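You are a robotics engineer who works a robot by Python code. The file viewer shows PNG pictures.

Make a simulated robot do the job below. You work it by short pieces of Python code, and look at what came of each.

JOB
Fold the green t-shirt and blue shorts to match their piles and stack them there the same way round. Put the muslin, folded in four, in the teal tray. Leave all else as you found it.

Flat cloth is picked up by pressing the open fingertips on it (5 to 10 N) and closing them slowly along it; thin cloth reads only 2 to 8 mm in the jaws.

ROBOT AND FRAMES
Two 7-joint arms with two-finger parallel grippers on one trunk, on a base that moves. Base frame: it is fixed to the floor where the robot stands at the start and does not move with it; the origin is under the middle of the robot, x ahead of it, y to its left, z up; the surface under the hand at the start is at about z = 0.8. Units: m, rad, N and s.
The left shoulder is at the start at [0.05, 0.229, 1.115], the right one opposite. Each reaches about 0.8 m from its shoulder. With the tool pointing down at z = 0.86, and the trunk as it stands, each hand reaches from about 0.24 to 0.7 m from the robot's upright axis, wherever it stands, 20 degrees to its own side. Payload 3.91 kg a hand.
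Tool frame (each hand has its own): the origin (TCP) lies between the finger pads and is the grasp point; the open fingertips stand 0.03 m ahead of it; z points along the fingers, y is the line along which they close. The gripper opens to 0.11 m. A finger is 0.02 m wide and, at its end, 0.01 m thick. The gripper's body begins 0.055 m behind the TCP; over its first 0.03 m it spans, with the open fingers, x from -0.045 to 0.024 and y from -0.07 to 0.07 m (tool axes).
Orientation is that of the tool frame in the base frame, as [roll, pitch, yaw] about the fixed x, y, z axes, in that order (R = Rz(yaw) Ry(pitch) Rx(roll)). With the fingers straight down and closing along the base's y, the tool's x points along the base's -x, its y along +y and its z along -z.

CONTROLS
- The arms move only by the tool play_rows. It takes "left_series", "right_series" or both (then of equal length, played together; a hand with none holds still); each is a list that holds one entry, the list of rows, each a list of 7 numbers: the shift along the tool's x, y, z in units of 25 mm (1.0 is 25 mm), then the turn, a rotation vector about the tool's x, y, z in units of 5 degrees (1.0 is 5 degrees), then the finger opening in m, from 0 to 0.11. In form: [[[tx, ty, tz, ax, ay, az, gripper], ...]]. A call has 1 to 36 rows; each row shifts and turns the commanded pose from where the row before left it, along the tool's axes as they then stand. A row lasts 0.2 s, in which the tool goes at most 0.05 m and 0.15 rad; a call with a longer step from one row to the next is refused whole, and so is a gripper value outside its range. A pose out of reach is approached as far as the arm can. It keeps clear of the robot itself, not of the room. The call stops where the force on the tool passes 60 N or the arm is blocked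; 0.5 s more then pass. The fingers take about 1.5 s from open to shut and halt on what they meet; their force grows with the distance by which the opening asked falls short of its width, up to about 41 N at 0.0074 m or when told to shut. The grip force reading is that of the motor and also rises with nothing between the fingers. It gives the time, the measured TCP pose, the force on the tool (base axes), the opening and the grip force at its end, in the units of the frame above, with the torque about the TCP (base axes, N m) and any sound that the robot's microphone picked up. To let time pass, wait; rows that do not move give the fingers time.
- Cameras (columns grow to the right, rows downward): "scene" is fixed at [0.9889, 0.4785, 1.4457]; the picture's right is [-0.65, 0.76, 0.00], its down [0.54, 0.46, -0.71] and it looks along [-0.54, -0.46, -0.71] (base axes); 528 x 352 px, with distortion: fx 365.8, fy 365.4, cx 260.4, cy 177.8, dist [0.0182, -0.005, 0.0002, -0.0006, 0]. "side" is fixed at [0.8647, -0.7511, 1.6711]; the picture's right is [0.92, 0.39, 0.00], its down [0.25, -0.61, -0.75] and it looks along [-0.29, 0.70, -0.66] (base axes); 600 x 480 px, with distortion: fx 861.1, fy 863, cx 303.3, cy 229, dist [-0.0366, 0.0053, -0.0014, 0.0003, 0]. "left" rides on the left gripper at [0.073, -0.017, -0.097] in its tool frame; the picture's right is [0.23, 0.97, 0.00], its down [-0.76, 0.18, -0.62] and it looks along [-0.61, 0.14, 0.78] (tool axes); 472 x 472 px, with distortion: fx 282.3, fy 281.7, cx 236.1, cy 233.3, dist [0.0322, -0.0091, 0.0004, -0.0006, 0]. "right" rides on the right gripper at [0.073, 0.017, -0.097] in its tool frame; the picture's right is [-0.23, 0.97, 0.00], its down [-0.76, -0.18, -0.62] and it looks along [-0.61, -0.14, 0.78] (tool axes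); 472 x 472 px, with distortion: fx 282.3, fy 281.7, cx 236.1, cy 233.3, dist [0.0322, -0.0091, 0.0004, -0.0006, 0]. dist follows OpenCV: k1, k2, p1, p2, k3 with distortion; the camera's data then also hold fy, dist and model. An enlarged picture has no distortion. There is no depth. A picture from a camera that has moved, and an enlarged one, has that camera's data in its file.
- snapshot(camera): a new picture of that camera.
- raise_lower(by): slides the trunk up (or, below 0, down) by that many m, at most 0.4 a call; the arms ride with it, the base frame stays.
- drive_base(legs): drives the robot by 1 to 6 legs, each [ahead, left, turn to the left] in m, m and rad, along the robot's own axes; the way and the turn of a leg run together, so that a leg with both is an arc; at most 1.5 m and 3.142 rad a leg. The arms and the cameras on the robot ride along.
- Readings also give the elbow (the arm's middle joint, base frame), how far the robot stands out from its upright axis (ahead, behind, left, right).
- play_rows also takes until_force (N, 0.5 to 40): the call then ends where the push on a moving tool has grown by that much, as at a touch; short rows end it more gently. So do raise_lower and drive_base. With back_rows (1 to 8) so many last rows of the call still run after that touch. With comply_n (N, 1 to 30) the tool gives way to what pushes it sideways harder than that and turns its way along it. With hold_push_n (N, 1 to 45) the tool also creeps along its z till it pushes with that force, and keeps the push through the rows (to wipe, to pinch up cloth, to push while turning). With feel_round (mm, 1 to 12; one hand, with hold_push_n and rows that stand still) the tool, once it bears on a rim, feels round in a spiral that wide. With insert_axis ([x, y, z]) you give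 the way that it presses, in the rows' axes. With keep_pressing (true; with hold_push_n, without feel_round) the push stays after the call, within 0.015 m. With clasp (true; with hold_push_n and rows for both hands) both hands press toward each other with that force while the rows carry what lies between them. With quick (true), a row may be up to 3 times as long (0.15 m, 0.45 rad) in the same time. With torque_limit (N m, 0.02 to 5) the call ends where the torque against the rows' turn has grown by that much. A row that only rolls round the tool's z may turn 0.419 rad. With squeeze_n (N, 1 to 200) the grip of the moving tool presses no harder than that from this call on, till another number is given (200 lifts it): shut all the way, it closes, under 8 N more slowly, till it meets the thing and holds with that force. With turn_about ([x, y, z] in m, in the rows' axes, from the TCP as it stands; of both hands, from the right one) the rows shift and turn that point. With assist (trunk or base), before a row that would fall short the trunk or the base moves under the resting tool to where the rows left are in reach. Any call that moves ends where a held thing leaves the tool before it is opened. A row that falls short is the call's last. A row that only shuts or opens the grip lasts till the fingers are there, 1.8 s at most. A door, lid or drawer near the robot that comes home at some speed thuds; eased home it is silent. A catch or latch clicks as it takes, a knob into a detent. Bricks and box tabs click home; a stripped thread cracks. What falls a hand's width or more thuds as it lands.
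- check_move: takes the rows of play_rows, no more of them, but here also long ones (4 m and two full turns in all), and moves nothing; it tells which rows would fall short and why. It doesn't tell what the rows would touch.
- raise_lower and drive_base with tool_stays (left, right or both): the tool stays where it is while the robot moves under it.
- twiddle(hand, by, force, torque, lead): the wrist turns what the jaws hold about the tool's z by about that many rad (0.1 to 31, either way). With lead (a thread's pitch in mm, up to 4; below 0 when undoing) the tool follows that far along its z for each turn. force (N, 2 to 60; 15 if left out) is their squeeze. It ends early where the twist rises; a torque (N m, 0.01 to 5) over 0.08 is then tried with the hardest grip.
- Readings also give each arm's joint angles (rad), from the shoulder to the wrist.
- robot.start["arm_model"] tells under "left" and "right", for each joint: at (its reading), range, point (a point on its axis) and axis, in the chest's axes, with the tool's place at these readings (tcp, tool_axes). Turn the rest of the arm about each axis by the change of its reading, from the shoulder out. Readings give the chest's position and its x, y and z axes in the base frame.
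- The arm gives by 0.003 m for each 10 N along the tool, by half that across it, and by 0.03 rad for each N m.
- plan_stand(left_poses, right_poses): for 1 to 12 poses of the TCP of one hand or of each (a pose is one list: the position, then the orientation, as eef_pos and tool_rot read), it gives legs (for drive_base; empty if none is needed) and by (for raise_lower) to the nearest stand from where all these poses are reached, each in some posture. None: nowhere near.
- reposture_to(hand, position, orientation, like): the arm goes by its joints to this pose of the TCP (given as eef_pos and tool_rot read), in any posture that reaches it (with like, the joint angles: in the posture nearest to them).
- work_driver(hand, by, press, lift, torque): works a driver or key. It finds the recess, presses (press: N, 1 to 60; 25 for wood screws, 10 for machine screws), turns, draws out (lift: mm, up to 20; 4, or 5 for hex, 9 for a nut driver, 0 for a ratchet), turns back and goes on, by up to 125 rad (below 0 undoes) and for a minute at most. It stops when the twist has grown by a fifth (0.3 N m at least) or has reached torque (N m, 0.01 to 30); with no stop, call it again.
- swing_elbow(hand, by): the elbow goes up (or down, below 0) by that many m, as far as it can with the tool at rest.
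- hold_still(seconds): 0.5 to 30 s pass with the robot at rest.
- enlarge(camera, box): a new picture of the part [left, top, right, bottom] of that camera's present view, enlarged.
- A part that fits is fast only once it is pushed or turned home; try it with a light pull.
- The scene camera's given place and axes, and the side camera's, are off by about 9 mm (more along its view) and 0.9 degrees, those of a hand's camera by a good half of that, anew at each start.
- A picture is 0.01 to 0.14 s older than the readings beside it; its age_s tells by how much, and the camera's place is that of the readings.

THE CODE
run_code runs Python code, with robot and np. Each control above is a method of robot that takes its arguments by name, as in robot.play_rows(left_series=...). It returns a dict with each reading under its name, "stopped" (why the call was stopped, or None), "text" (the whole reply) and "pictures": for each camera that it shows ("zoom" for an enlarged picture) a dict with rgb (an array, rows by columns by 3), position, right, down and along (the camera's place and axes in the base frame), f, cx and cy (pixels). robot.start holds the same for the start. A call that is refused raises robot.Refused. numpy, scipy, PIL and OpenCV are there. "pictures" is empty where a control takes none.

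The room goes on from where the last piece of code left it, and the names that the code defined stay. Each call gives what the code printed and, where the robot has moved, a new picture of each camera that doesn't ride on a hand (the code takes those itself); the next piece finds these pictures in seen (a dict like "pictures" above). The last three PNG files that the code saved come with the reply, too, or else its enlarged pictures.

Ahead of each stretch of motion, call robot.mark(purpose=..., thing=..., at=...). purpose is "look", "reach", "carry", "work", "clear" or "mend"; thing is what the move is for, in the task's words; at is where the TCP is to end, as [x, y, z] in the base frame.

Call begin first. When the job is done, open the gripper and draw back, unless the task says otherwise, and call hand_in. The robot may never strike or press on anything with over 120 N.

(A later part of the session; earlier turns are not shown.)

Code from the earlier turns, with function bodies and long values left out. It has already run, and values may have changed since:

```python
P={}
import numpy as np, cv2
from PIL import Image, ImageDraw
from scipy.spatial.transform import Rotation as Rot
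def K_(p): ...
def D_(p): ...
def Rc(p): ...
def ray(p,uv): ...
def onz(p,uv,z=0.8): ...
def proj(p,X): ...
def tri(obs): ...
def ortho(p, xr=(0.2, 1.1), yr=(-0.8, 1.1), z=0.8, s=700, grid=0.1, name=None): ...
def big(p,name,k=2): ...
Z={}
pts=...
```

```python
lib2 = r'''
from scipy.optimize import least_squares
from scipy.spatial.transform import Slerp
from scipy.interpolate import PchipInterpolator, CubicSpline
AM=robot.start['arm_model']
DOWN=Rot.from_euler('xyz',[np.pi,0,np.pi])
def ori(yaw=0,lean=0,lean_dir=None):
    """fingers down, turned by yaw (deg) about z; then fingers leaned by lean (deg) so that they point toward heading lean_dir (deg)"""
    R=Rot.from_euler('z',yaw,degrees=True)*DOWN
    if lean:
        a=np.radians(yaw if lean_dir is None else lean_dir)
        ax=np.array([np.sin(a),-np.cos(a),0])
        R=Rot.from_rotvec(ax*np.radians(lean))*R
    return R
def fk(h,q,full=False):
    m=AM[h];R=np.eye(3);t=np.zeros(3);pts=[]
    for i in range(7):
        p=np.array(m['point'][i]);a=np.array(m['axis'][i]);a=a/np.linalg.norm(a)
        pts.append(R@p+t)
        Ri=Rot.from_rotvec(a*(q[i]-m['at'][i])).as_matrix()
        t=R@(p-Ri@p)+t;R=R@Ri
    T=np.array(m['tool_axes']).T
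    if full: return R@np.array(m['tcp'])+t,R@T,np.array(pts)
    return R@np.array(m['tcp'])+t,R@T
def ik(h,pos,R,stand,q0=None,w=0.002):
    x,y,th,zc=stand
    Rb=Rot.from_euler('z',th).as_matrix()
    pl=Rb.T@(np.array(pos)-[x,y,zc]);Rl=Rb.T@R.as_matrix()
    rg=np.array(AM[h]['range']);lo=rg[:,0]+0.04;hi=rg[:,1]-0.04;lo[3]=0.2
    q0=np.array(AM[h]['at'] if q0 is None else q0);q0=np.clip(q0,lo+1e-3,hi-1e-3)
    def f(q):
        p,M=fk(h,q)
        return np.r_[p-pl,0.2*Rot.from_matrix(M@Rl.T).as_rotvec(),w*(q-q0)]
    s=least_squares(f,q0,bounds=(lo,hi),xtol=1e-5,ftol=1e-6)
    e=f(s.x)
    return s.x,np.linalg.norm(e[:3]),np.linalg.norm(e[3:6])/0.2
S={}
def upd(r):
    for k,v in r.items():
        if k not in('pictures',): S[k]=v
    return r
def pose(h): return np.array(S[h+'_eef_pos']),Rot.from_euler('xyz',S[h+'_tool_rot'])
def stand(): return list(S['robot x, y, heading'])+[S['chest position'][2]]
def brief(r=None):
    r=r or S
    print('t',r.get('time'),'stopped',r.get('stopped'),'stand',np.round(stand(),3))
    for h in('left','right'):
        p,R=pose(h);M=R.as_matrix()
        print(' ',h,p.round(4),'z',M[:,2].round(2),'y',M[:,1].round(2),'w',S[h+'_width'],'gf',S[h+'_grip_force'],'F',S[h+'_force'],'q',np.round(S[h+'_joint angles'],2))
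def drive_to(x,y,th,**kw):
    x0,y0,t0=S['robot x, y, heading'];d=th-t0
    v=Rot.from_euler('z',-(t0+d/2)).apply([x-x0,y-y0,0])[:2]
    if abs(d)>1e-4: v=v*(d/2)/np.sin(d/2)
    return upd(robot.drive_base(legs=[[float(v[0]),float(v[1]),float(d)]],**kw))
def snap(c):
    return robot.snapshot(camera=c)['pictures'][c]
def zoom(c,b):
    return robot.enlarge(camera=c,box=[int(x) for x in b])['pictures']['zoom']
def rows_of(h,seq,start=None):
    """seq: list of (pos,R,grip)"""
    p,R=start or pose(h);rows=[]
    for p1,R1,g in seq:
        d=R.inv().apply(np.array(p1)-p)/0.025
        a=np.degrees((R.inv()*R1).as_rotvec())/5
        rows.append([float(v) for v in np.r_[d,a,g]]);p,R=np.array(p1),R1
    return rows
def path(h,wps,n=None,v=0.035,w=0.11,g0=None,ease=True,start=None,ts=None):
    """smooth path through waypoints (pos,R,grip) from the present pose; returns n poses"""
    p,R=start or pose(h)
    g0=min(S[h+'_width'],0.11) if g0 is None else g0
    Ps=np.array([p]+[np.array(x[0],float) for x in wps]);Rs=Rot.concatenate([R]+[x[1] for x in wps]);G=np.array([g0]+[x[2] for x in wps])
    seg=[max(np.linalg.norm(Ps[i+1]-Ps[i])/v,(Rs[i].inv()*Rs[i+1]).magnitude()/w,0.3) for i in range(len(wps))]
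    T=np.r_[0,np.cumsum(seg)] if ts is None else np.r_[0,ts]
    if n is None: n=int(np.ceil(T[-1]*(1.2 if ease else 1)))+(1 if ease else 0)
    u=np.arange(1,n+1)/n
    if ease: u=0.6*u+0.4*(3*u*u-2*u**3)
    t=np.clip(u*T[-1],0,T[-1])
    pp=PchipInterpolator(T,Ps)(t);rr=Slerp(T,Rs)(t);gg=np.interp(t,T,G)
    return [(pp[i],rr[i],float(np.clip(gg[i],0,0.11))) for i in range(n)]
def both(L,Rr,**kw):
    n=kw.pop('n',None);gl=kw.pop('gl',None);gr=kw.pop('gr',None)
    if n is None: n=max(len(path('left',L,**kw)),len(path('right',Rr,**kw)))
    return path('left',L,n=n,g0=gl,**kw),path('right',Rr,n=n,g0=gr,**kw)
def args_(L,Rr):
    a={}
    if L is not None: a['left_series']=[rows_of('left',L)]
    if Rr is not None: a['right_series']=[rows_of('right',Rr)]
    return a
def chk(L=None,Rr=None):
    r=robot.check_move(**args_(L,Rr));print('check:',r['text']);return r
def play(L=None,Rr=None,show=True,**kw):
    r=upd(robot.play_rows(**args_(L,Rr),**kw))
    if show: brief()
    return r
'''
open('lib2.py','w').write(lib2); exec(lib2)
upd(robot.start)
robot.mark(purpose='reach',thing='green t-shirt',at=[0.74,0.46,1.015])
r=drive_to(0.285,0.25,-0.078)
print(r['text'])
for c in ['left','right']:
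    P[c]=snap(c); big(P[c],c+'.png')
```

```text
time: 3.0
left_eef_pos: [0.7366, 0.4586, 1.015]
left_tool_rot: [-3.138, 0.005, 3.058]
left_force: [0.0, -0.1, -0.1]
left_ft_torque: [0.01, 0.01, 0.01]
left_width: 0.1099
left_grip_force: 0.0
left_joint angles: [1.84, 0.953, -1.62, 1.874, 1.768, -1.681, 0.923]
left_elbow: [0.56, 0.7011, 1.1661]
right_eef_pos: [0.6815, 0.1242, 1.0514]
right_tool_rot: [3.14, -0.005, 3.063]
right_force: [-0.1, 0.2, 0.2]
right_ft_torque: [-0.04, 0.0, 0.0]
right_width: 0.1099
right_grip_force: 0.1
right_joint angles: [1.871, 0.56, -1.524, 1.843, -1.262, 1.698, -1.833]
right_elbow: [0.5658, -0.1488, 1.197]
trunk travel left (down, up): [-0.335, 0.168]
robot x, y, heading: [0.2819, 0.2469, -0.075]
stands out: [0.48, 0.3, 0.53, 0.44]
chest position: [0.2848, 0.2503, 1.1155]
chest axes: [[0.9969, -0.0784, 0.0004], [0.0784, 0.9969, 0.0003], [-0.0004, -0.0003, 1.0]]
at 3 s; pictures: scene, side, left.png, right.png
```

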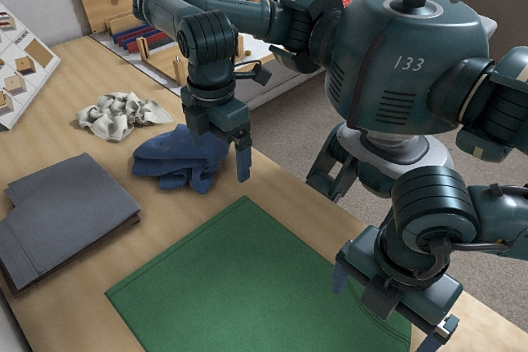

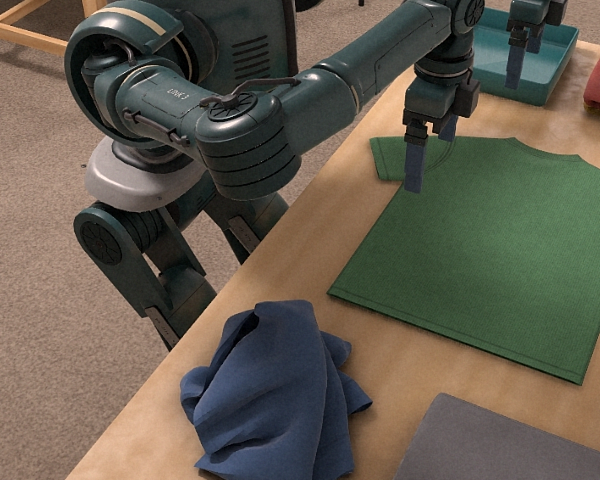

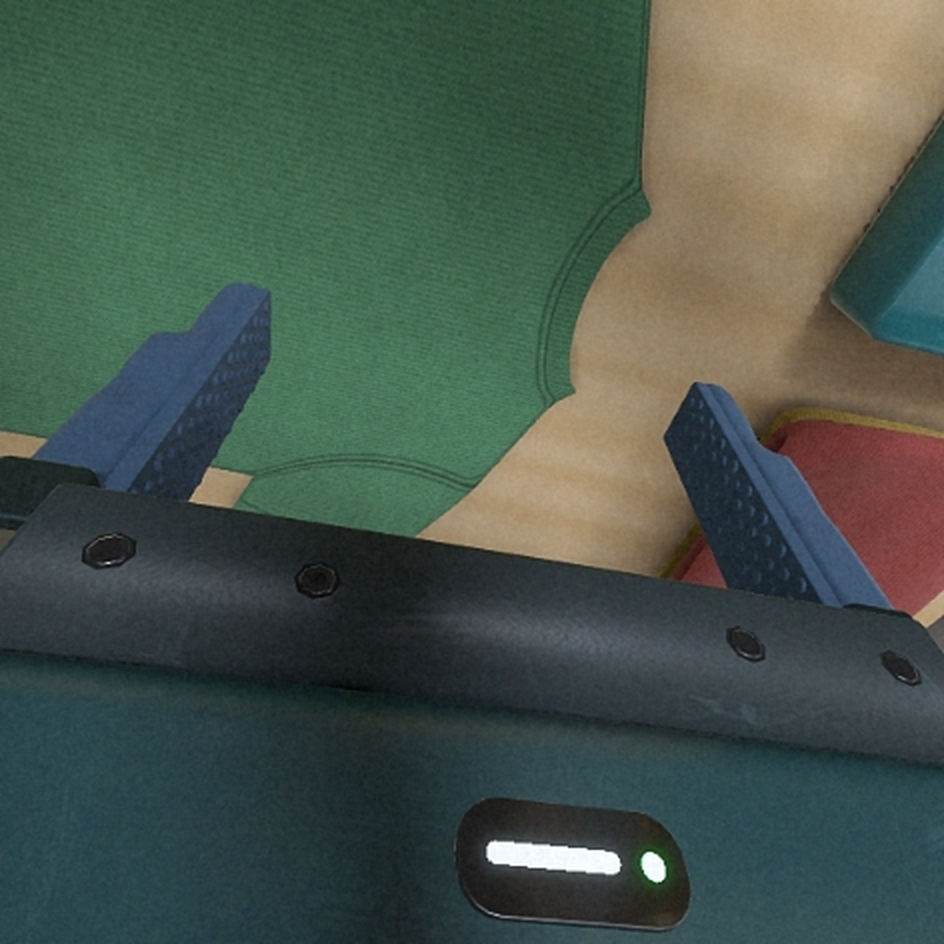

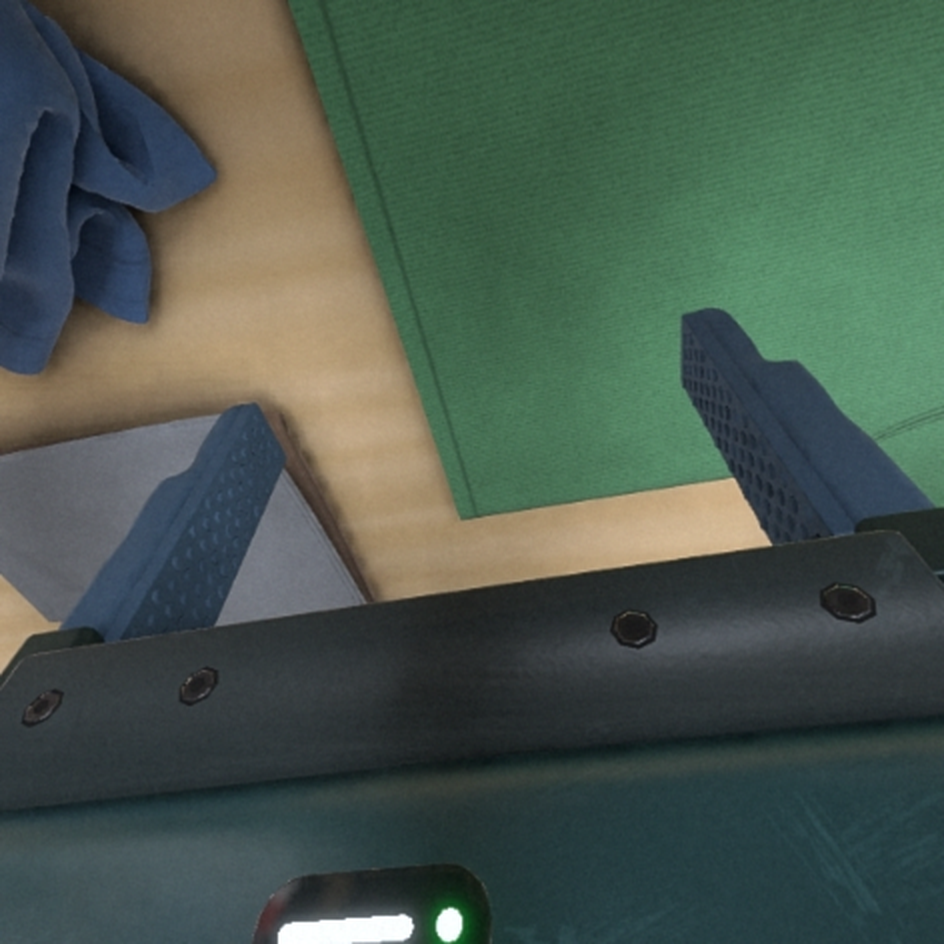

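```python
def stand():
    c=S['chest position'];a=np.array(S['chest axes'])
    return [c[0],c[1],float(np.arctan2(a[0,1],a[0,0])),c[2]]
def drive_to(x,y,th,**kw):
    x0,y0,t0,_=stand();d=th-t0
    v=Rot.from_euler('z',-(t0+d/2)).apply([x-x0,y-y0,0])[:2]
    if abs(d)>1e-4: v=v*(d/2)/np.sin(d/2)
    return upd(robot.drive_base(legs=[[float(v[0]),float(v[1]),float(d)]],**kw))
print(stand())
TY=-4.5
P1=dict(P)
L,Rr=both([([0.91,0.55,1.03],ori(TY+12,25),0.11)],[([0.87,0.03,1.03],ori(TY-10,25),0.11)])
print(len(L)); c=chk(L,Rr)
```

```text
[0.2848, 0.2503, -0.0784822615119738, 1.1155]
9
check: every row is in reach
at 3 s; pictures: scene, side
```

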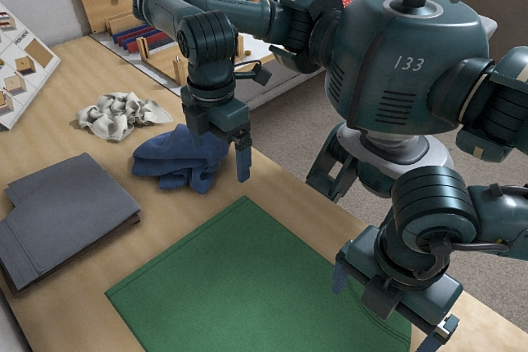

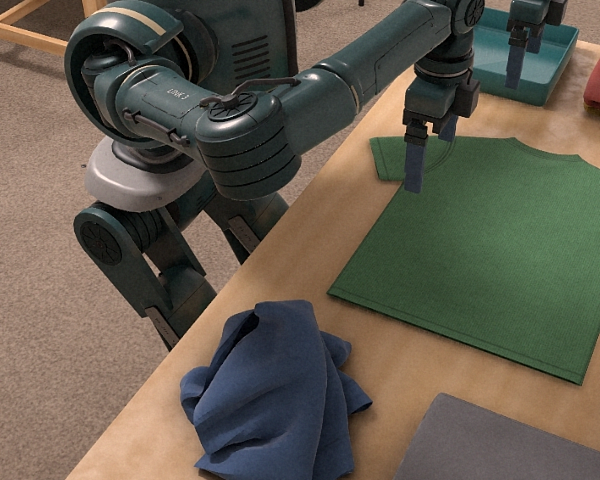

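```python
def camrel(h):
    p,R=pose(h);c=snap(h)
    return R.inv().apply(np.array(c['position'])-p), (R.inv().as_matrix()@Rc(c).T), c
CR={h:camrel(h) for h in('left','right')}
def fakecam(h,p,R):
    t,M,c=CR[h];c=dict(c);c['position']=np.array(p)+R.apply(t);A=R.as_matrix()@M
    c['right'],c['down'],c['along']=A[:,0],A[:,1],A[:,2];return c
red=[[0.82,0.67,0.84],[0.83,0.87,0.84],[1.08,0.85,0.84],[1.07,0.65,0.84],[1.06,0.4,0.8],[0.93,0.5,0.8]]
grey=[[0.76,-0.07,0.82],[0.74,-0.33,0.82],[1.0,-0.3,0.82],[1.02,-0.08,0.82],[0.925,0.03,0.8]]
for p,R in [([0.91,0.55,1.03],ori(TY+12,25)),([0.91,0.56,1.06],ori(TY+20,20)),([0.92,0.58,1.06],ori(TY+15,15))]:
    print(proj(fakecam('left',p,R),red).round().tolist())
for p,R in [([0.87,0.03,1.03],ori(TY-10,25)),([0.88,0.0,1.06],ori(TY-20,20))]:
    print(proj(fakecam('right',p,R),grey).round().tolist())
```

```text
[[522.0, -86.0], [682.0, 67.0], [397.0, 211.0], [281.0, 169.0], [83.0, 69.0], [196.0, -28.0]]
[[452.0, -36.0], [564.0, 104.0], [352.0, 218.0], [252.0, 168.0], [63.0, 47.0], [188.0, -30.0]]
[[426.0, -58.0], [575.0, 77.0], [361.0, 222.0], [249.0, 176.0], [58.0, 73.0], [168.0, -15.0]]
[[-44.0, -120.0], [-240.0, 73.0], [70.0, 203.0], [197.0, 158.0], [238.0, 39.0]]
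[[21.0, -95.0], [-109.0, 105.0], [125.0, 205.0], [237.0, 144.0], [267.0, 11.0]]
at 3 s; pictures: none, as the robot has not moved
```

```python
def occl(h):
    m=np.zeros((472,472),np.uint8)
    if h=='left':
        polys=[[(0,456),(60,487),(870,606),(944,660),(944,944),(0,944)],[(30,456),(150,333),(190,328),(225,285),(272,288),(272,360),(190,502),(100,490)],[(695,382),(725,388),(760,448),(790,456),(895,612),(730,588),(664,432)]]
    else:
        polys=[[(0,680),(30,640),(860,520),(944,508),(944,944),(0,944)],[(60,630),(160,482),(190,472),(225,408),(258,404),(287,455),(215,628)],[(682,312),(725,308),(765,358),(800,362),(930,512),(772,546),(682,385)]]
    for p in polys: cv2.fillPoly(m,[(np.array(p)/2).astype(np.int32)],1)
    return m
OC={h:occl(h) for h in('left','right')}
def vis(h,p,R,X):
    uv=proj(fakecam(h,p,R),X).round().astype(int)
    ok=(uv>=3).all(1)&(uv<469).all(1)
    ok[ok]&=OC[h][uv[ok,1],uv[ok,0]]==0
    return ok.mean()
def quad(c,n=8):
    c=np.array(c[:4]);return np.array([(c[0]*(1-a)+c[1]*a)*(1-b)+(c[3]*(1-a)+c[2]*a)*b for a in np.linspace(0,1,n) for b in np.linspace(0,1,n)])
import itertools
for h,X,ys,yaws,ref in [('left',quad(red),[0.5,0.55,0.6,0.65],[0,15,30,45],[0.85,0.5,0.98]),('right',quad(grey),[0.05,0,-0.05,-0.1],[0,-15,-30,-45],[0.82,0.07,0.98])]:
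    res=[]
    for x,y,z,yw,ln in itertools.product([0.8,0.85,0.9],ys,[1.0,1.05,1.1],yaws,[0,10,20]):
        v=vis(h,[x,y,z],ori(TY+yw,ln),X)
        res.append((round(v-0.5*np.linalg.norm(np.array([x,y,z])-ref)-abs(yw)*0.001,3),round(v,2),x,y,z,yw,ln))
    res.sort(reverse=True);print(h,*res[:8],sep='\n')
```

```text
left
(np.float64(0.903), np.float64(1.0), 0.8, 0.6, 1.1, 15, 20)
(np.float64(0.899), np.float64(1.0), 0.8, 0.65, 1.05, 15, 20)
(np.float64(0.893), np.float64(0.98), 0.85, 0.6, 1.05, 30, 20)
(np.float64(0.892), np.float64(1.0), 0.85, 0.6, 1.1, 30, 20)
(np.float64(0.89), np.float64(1.0), 0.85, 0.55, 1.1, 45, 20)
(np.float64(0.889), np.float64(1.0), 0.85, 0.65, 1.1, 15, 10)
(np.float64(0.889), np.float64(0.98), 0.85, 0.55, 1.1, 30, 20)
(np.float64(0.888), np.float64(1.0), 0.8, 0.6, 1.1, 30, 20)
right
(np.float64(0.904), np.float64(0.98), 0.8, 0, 1.05, -30, 20)
(np.float64(0.9), np.float64(1.0), 0.8, 0, 1.1, -30, 20)
(np.float64(0.9), np.float64(1.0), 0.8, -0.05, 1.1, -15, 10)
(np.float64(0.895), np.float64(1.0), 0.8, -0.1, 1.1, 0, 0)
(np.float64(0.893), np.float64(0.98), 0.8, 0.05, 1.1, -30, 20)
(np.float64(0.893), np.float64(0.98), 0.8, -0.05, 1.0, -30, 20)
(np.float64(0.892), np.float64(1.0), 0.85, 0.05, 1.1, -45, 20)
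(np.float64(0.889), np.float64(0.98), 0.8, 0, 1.05, -45, 20)
at 3 s; pictures: none, as the robot has not moved
```

```python
L,Rr=both([([0.83,0.61,1.08],ori(TY+18,18),0.11)],[([0.81,-0.04,1.08],ori(TY-18,14),0.11)])
robot.mark(purpose='look',thing='the piles of t-shirts and shorts',at=[0.83,0.61,1.08])
r=play(L,Rr)
P2={c:snap(c) for c in ['left','right']}
big(P2['left'],'left.png');big(P2['right'],'right.png')
```

```text
t 5.3 stopped None stand [ 0.286  0.251 -0.078  1.115]
  left [0.8308 0.6105 1.0795] z [ 0.3   0.07 -0.95] y [-0.23  0.97 -0.  ] w 0.1099 gf 0.0 F [-0.3, -0.5, 0.5] q [ 1.93  1.11 -1.59  1.56  1.51 -1.64  0.75]
  right [ 0.8104 -0.0399  1.08  ] z [ 0.22 -0.09 -0.97] y [0.38 0.92 0.  ] w 0.1099 gf 0.1 F [-0.7, 0.0, 0.3] q [ 1.91  0.74 -1.6   1.48 -1.55  1.67 -2.1 ]
at 5 s; pictures: scene, side, left.png, right.png
```

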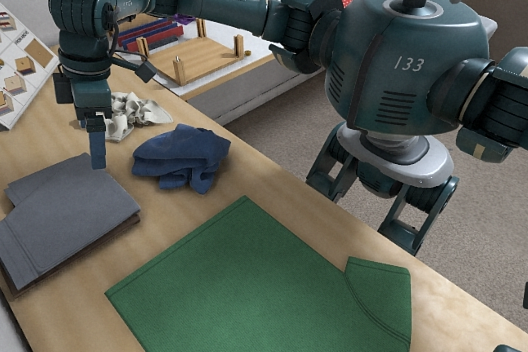

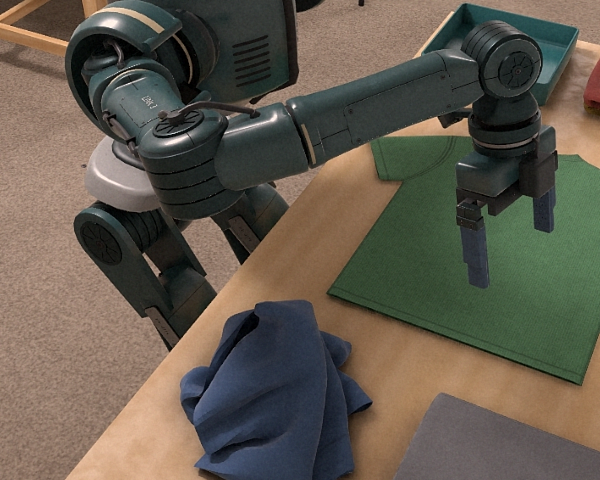

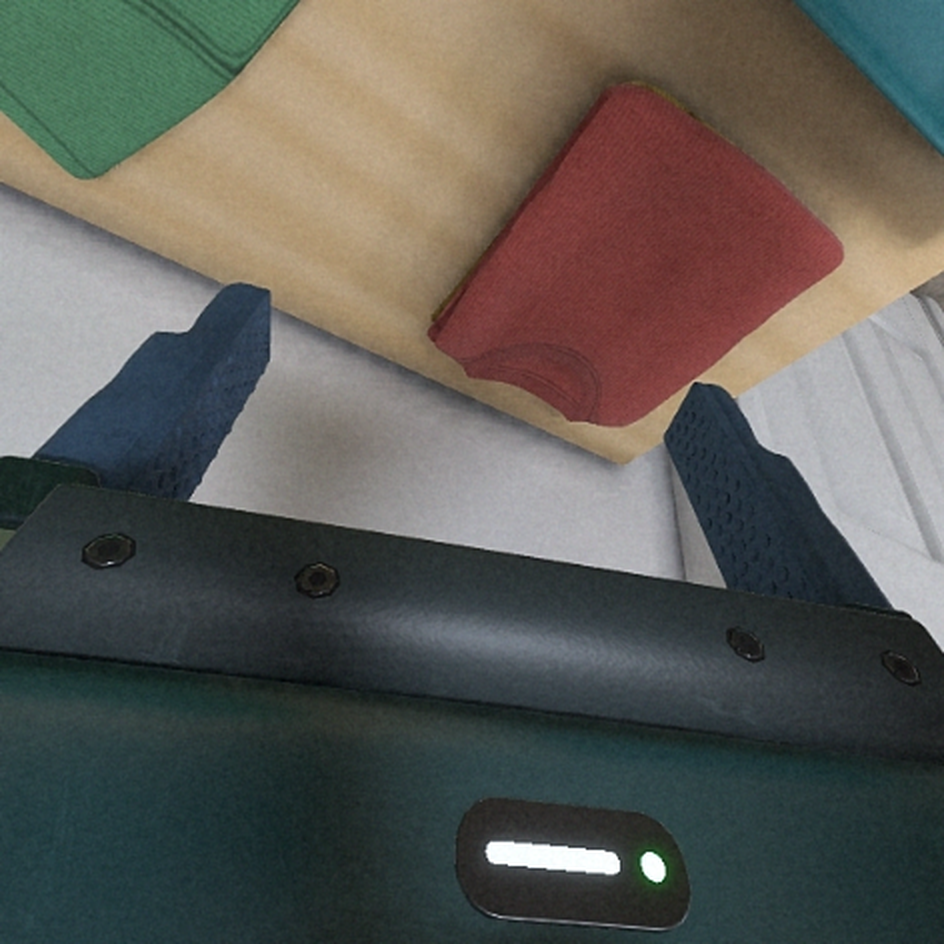

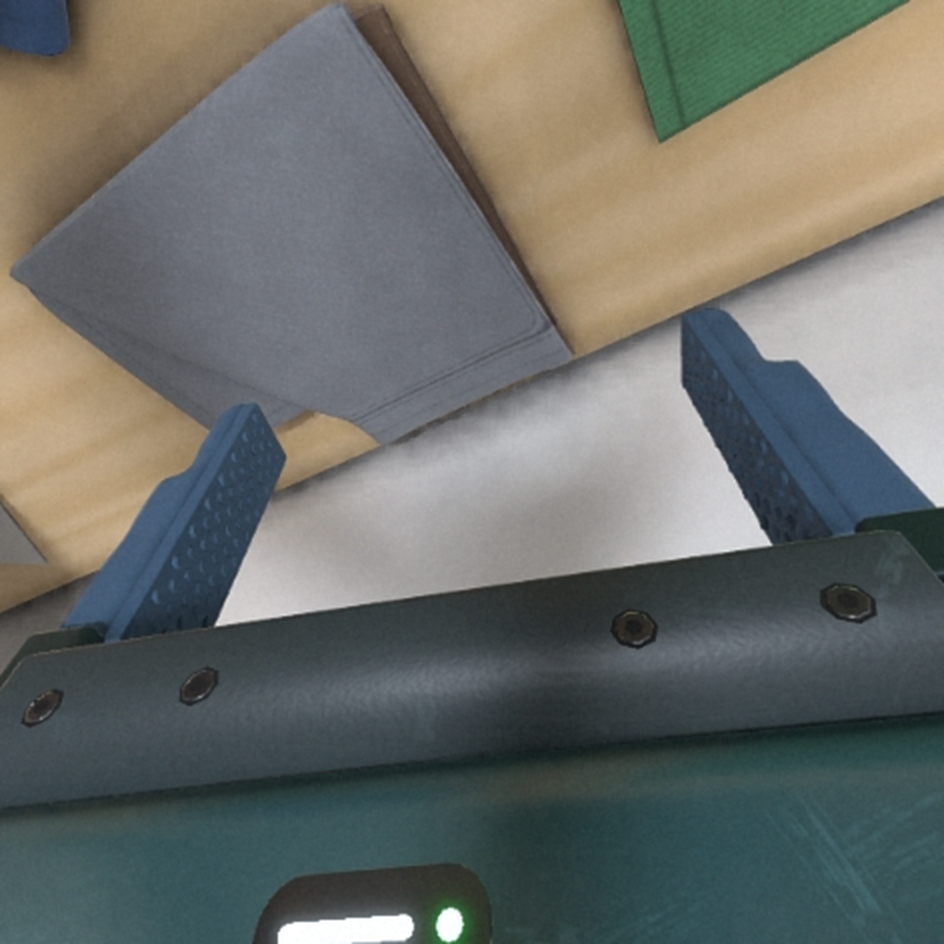

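```python
Z['red']=zoom('left',[200,30,440,230]);Z['grey']=zoom('right',[0,0,300,230])
ortho(Z['red'],xr=(0.75,1.15),yr=(0.55,0.95),z=0.845,s=2000,grid=0.05,name='a.png')
ortho(Z['grey'],xr=(0.7,1.1),yr=(-0.42,0.02),z=0.82,s=2000,grid=0.05,name='b.png')
ortho(P2['left'],xr=(0.75,1.15),yr=(0.25,1.0),z=0.795,s=1500,grid=0.05,name='c.png')
```

```text
at 5 s; pictures: a.png, b.png, c.png
```

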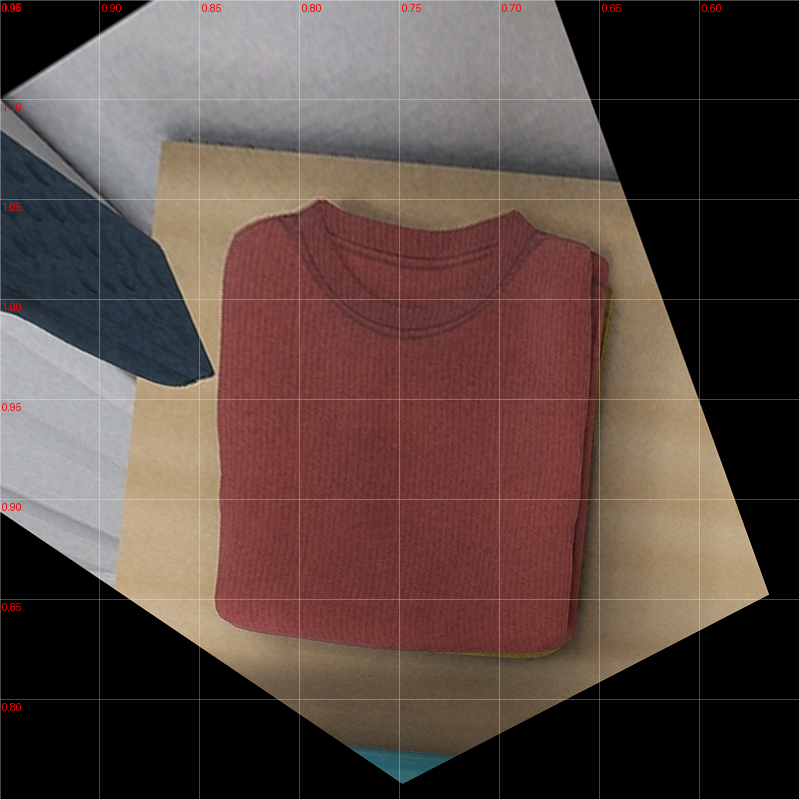

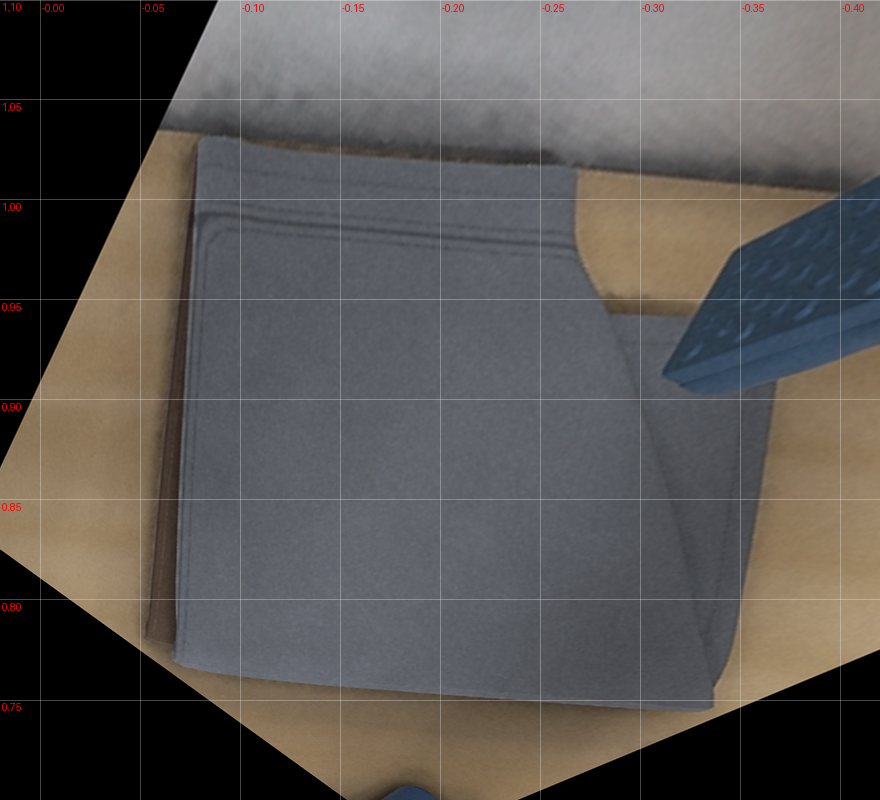

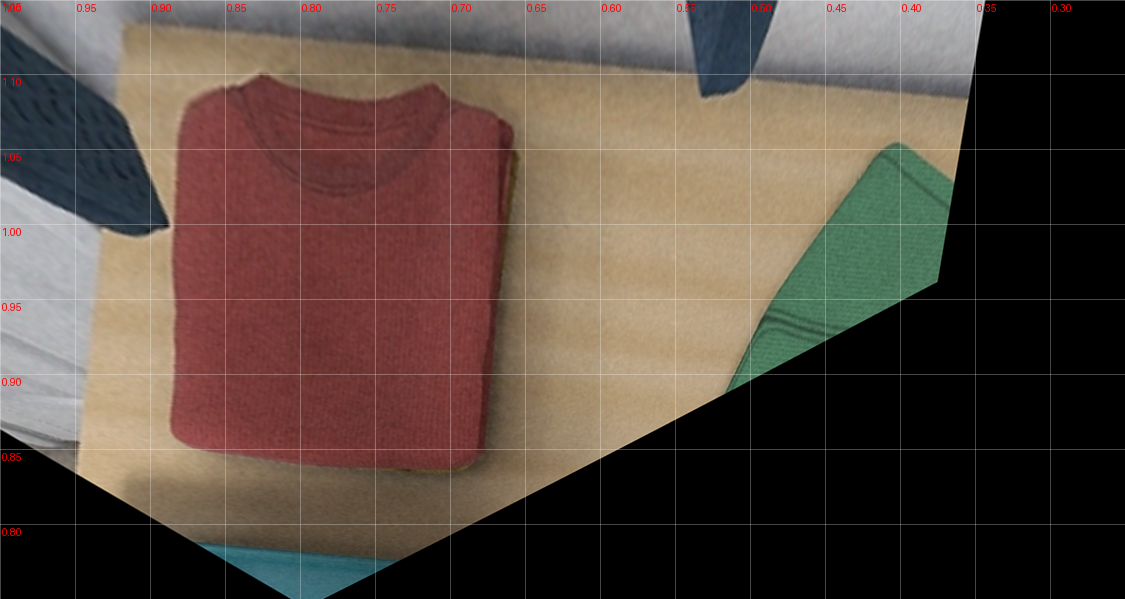

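```python
Z['red_side']=zoom('left',[205,30,345,190])
big(Z['red_side'],'a.png',2)
ims=[]
for z in [0.815,0.83,0.845]:
    row=[np.array(ortho(p,xr=(0.78,0.95),yr=(0.62,0.92),z=z,s=1300,grid=0.05)) for p in [Z['red'],P1['left'],Z['rp']]]
    ims.append(np.hstack(row))
Image.fromarray(np.vstack(ims)).save('b.png')
Z['grey2']=zoom('right',[150,0,300,200]);big(Z['grey2'],'c.png',2)
```

```text
at 5 s; pictures: a.png, b.png, c.png
```

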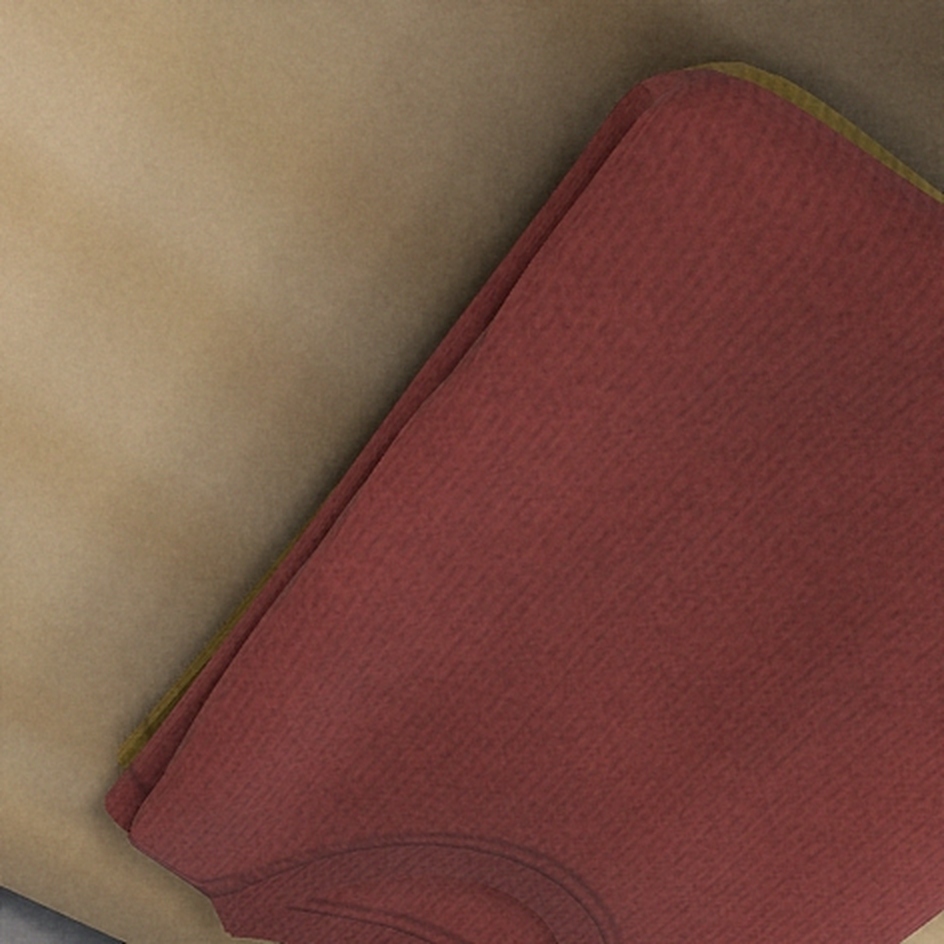

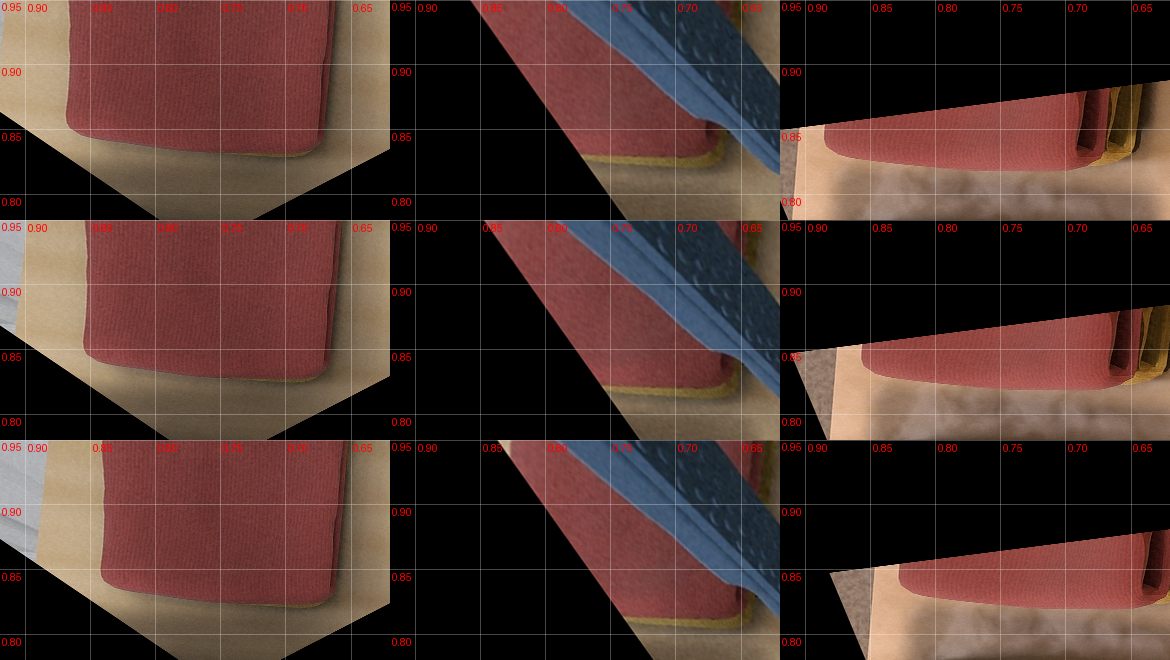

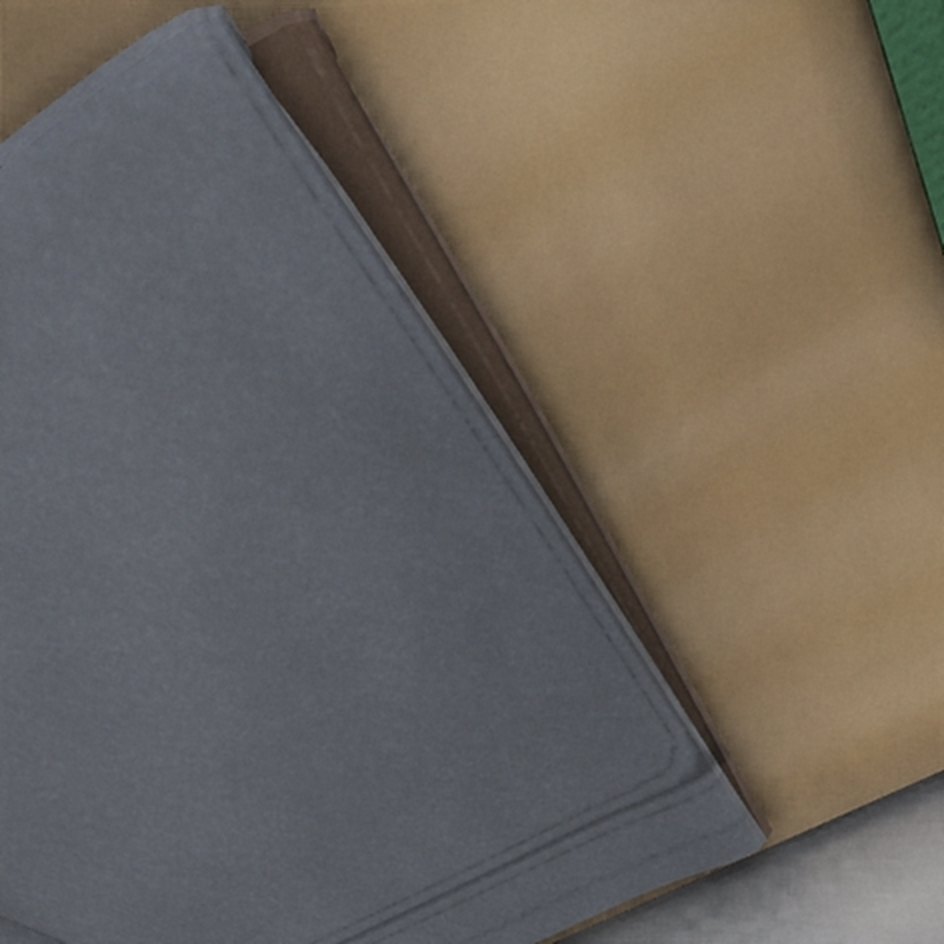

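```python
TZ=0.793
print(onz(P1['right'],(461/2,519/2),0.795),onz(P2['right'],(659/2,141/2),0.795),onz(P1['left'],(650/2,210/2),0.795),onz(P1['left'],(575/2,391/2),0.795))
print(tri([(P1['right'],(461/2,519/2)),(P2['right'],(659/2,141/2)),(P['scene'],(261/2.5,733/2.5))]))
O=np.array([0.744,0.047]);th=np.radians(-4.7)
U=np.array([np.cos(th),np.sin(th)]);V=np.array([-np.sin(th),np.cos(th)])
def sh(u,v,z): return np.r_[O+U*u+V*v,z]
def tipoff(R,g=0.0):
    """vector from the TCP to the middle of the fingertips' lowest edge"""
    M=R.as_matrix();s=-M[2,0]
    return 0.03*M[:,2]+0.01*np.clip(s/0.15,-1,1)*M[:,0]
def at_tip(p,R,g): return (np.array(p,float)-tipoff(R),R,g)
def tip(h):
    p,R=pose(h);return p+tipoff(R)
RL=ori(-4.7,30);RR=ori(-4.7,15)
gl=at_tip(sh(0.247,0.358,TZ+0.016),RL,0.04);gr=at_tip(sh(0.163,0.036,TZ+0.016),RR,0.04)
L,Rr=both([at_tip(sh(0.235,0.375,TZ+0.07),RL,0.045),gl],[at_tip(sh(0.155,0.03,TZ+0.07),RR,0.045),gr])
print(len(L));c=robot.check_move(**args_(L,Rr));print(c['text'])
if 'every row' in c['text']:
    robot.mark(purpose='reach',thing='green t-shirt',at=list(gl[0]))
    play(L,Rr)
    P3={c:snap(c) for c in ['left','right']}
    big(P3['left'],'left.png');big(P3['right'],'right.png')
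```

```text
[0.92790029 0.03589853 0.795     ] [0.93112656 0.03377052 0.795     ] [0.73012965 0.55100804 0.795     ] [0.84257597 0.5407277  0.795     ]
(array([0.92707584, 0.03513481, 0.79758462]), [0.9947998406822173, 2.7702811272785306, 0.8885242749629323])
15
every row is in reach
t 8.8 stopped None stand [ 0.286  0.251 -0.078  1.116]
  left [1.0123 0.3844 0.8397] z [ 0.5  -0.04 -0.87] y [ 0.08  1.   -0.  ] w 0.0398 gf 0.1 F [-0.5, -0.9, 1.0] q [ 1.41  0.3  -1.66  0.75  1.28 -0.91  0.58]
  right [0.9113 0.0696 0.8402] z [ 0.25 -0.02 -0.97] y [0.09 1.   0.  ] w 0.0408 gf 0.1 F [-0.4, -0.1, 0.8] q [ 1.46  0.3  -1.7   0.99 -1.74  1.18 -2.39]
at 9 s; pictures: scene, side, left.png, right.png
```

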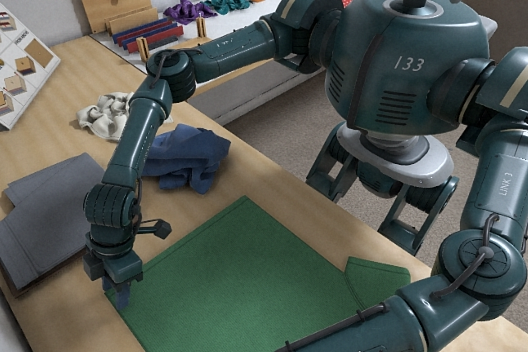

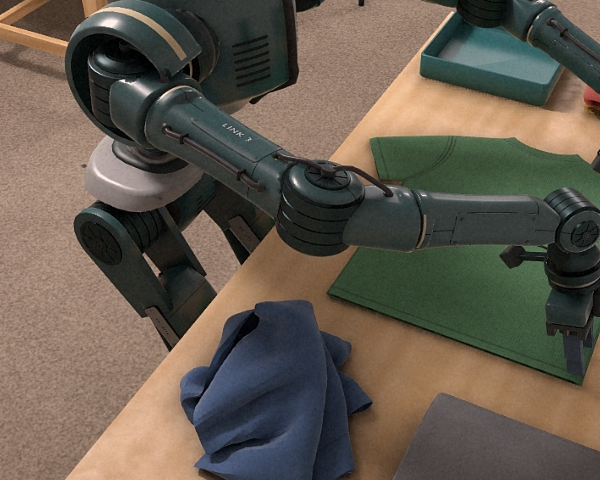

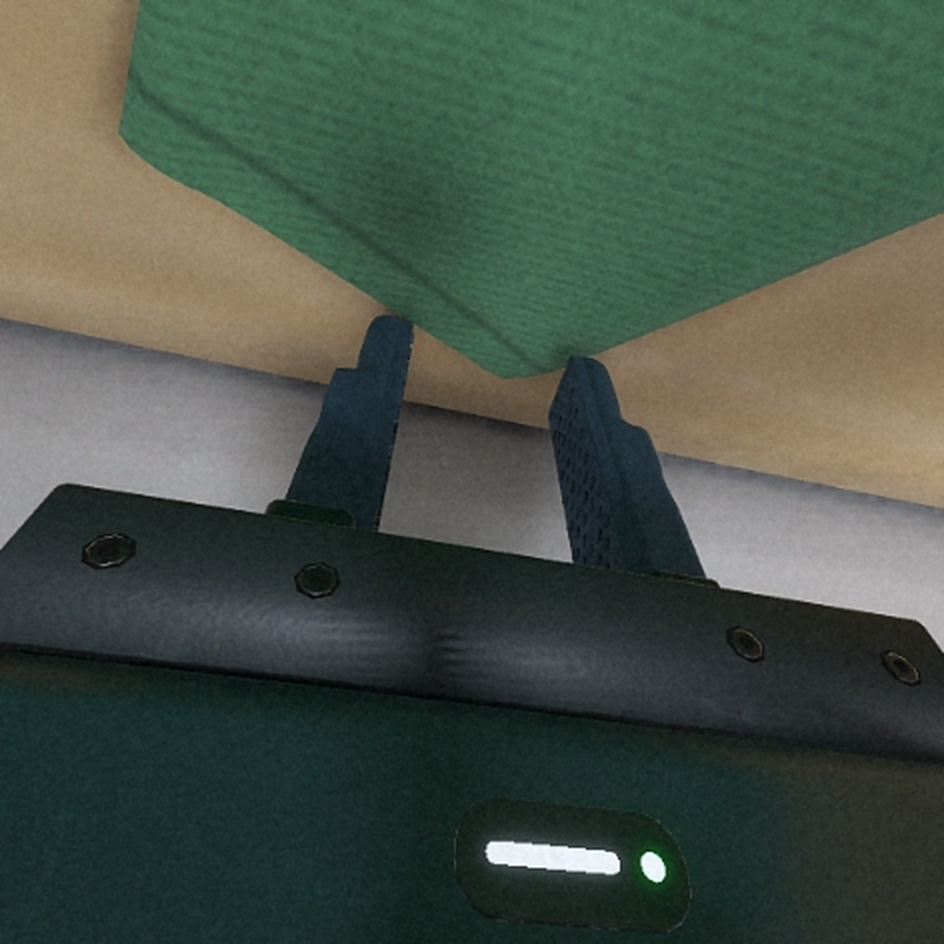

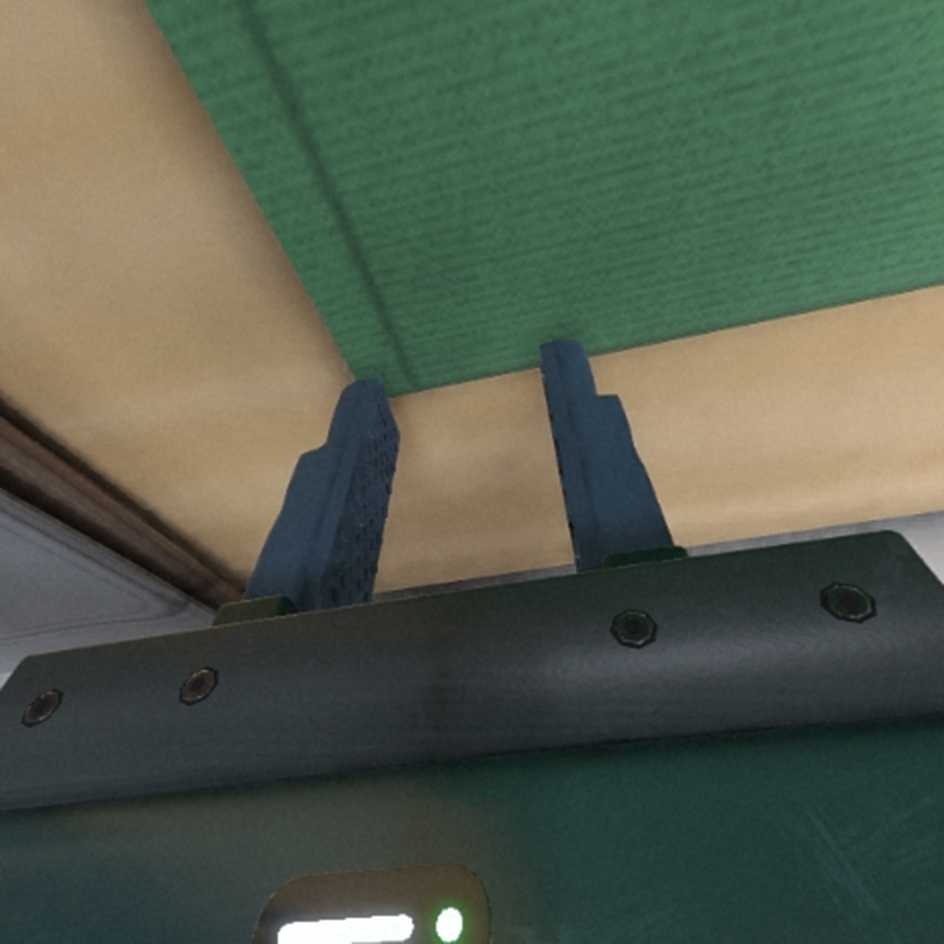

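```python
print(tri([(P3['left'],(508/2,378/2)),(P2['left'],(85/2,179/2))]))
print(tri([(P3['right'],(365/2,402/2)),(P2['right'],(659/2,141/2)),(P1['right'],(461/2,519/2))]))
def ortho_marks(p,c,half,z,marks=(),s=None,grid=0.02):
    s=s or 300/half
    xr=(c[0]-half,c[0]+half);yr=(c[1]-half,c[1]+half)
    I=ortho(p,xr,yr,z,s,grid);d=ImageDraw.Draw(I)
    for poly in marks:
        q=[((yr[1]-a[1])*s,(xr[1]-a[0])*s) for a in poly];d.line(q+[q[0]],fill=(255,255,0))
    return I
def pads(p,R,g):
    out=[]
    for sg in(1,-1):
        out.append([p+R.apply([x,sg*(g/2+y),0.03]) for x,y in[(-.01,0),(.01,0),(.01,.01),(-.01,.01)]])
    return out
ims=[np.array(ortho_marks(P3[h],tip(h),0.08,0.797,pads(*pose(h),0.04))) for h in('left','right')]
Image.fromarray(np.hstack([i[:599,:599] for i in ims])).save('a.png')
```

```text
(array([1.06749483, 0.39924425, 0.78257564]), [4.2181058949115835, 2.1192058431859357])
(array([0.93081725, 0.03372604, 0.79326929]), [2.5817761111373425, 0.9657039235133883, 0.9813755880469559])
at 9 s; pictures: a.png
```

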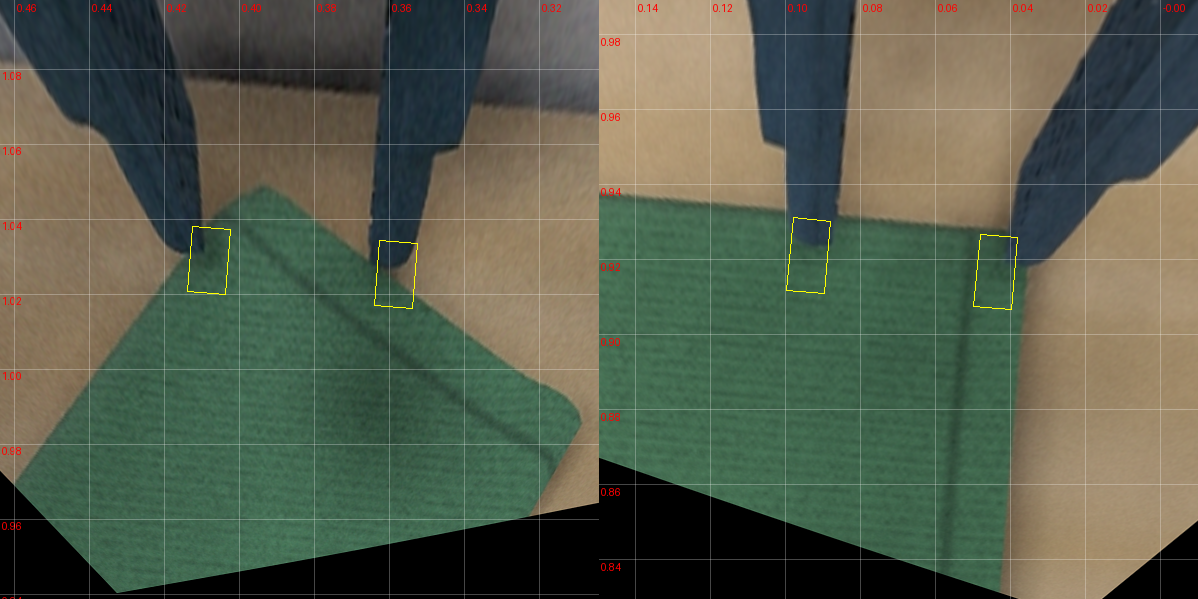

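```python
def lin(h,d,n,g,hold=0,g1=None):
    p,R=pose(h);g1=g if g1 is None else g1
    return [(p+np.array(d)*(i+1)/n,R,g+(g1-g)*(i+1)/n) for i in range(n)]+[(p+np.array(d),R,g1)]*hold
r=play(lin('left',[-0.008,0.004,-0.008],2,0.04,5),lin('right',[-0.003,0.002,-0.008],2,0.04,5),hold_push_n=7)
print(r['text']);print(tip('left'),tip('right'))
P3={c:snap(c) for c in ['left','right']}
Image.fromarray(np.hstack([P3['left']['rgb'],P3['right']['rgb']])).save('a.png')
```

```text
t 10.3 stopped None stand [ 0.284  0.251 -0.078  1.116]
  left [1.0079 0.3881 0.8263] z [ 0.5  -0.04 -0.87] y [ 0.08  1.   -0.  ] w 0.0398 gf 0.1 F [-1.6, -0.6, 5.1] q [ 1.38  0.32 -1.66  0.77  1.26 -0.89  0.6 ]
  right [0.9106 0.0716 0.8277] z [ 0.26 -0.02 -0.96] y [0.08 1.   0.  ] w 0.0398 gf 0.0 F [-1.3, -0.2, 7.0] q [ 1.44  0.3  -1.71  0.98 -1.76  1.16 -2.39]
time: 10.3
left_eef_pos: [1.0079, 0.3881, 0.8263]
left_tool_rot: [-3.138, 0.524, 3.067]
left_force: [-1.6, -0.6, 5.1]
left_mean force: [-0.74, -0.94, 2.71]
left_ft_torque: [0.12, 0.05, 0.06]
left_width: 0.0398
left_grip_force: 0.1
left_joint angles: [1.384, 0.316, -1.658, 0.77, 1.262, -0.888, 0.595]
left_elbow: [0.6541, 0.529, 1.058]
right_eef_pos: [0.9106, 0.0716, 0.8277]
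right_tool_rot: [3.141, 0.267, 3.059]
right_force: [-1.3, -0.2, 7.0]
right_mean force: [-1.0, -0.26, 5.6]
right_ft_torque: [-0.04, -0.02, -0.02]
right_width: 0.0398
right_grip_force: 0.0
right_joint angles: [1.443, 0.297, -1.71, 0.977, -1.758, 1.155, -2.393]
right_elbow: [0.6101, -0.076, 1.0741]
left joints allow a turn about the tool's z of: [3.491, -2.443]
right joints allow a turn about the tool's z of: [5.411, -0.524]
trunk travel left (down, up): [-0.335, 0.168]
robot x, y, heading: [0.2821, 0.2472, -0.075]
stands out: [0.74, 0.3, 0.37, 0.37]
chest position: [0.2843, 0.251, 1.1156]
chest axes: [[0.9969, -0.0784, 0.0013], [0.0784, 0.9969, 0.0], [-0.0013, 0.0001, 1.0]]
[1.01422638 0.38751914 0.79532195] [0.90887686 0.07176048 0.79612461]
at 11 s; pictures: scene, side, a.png
```

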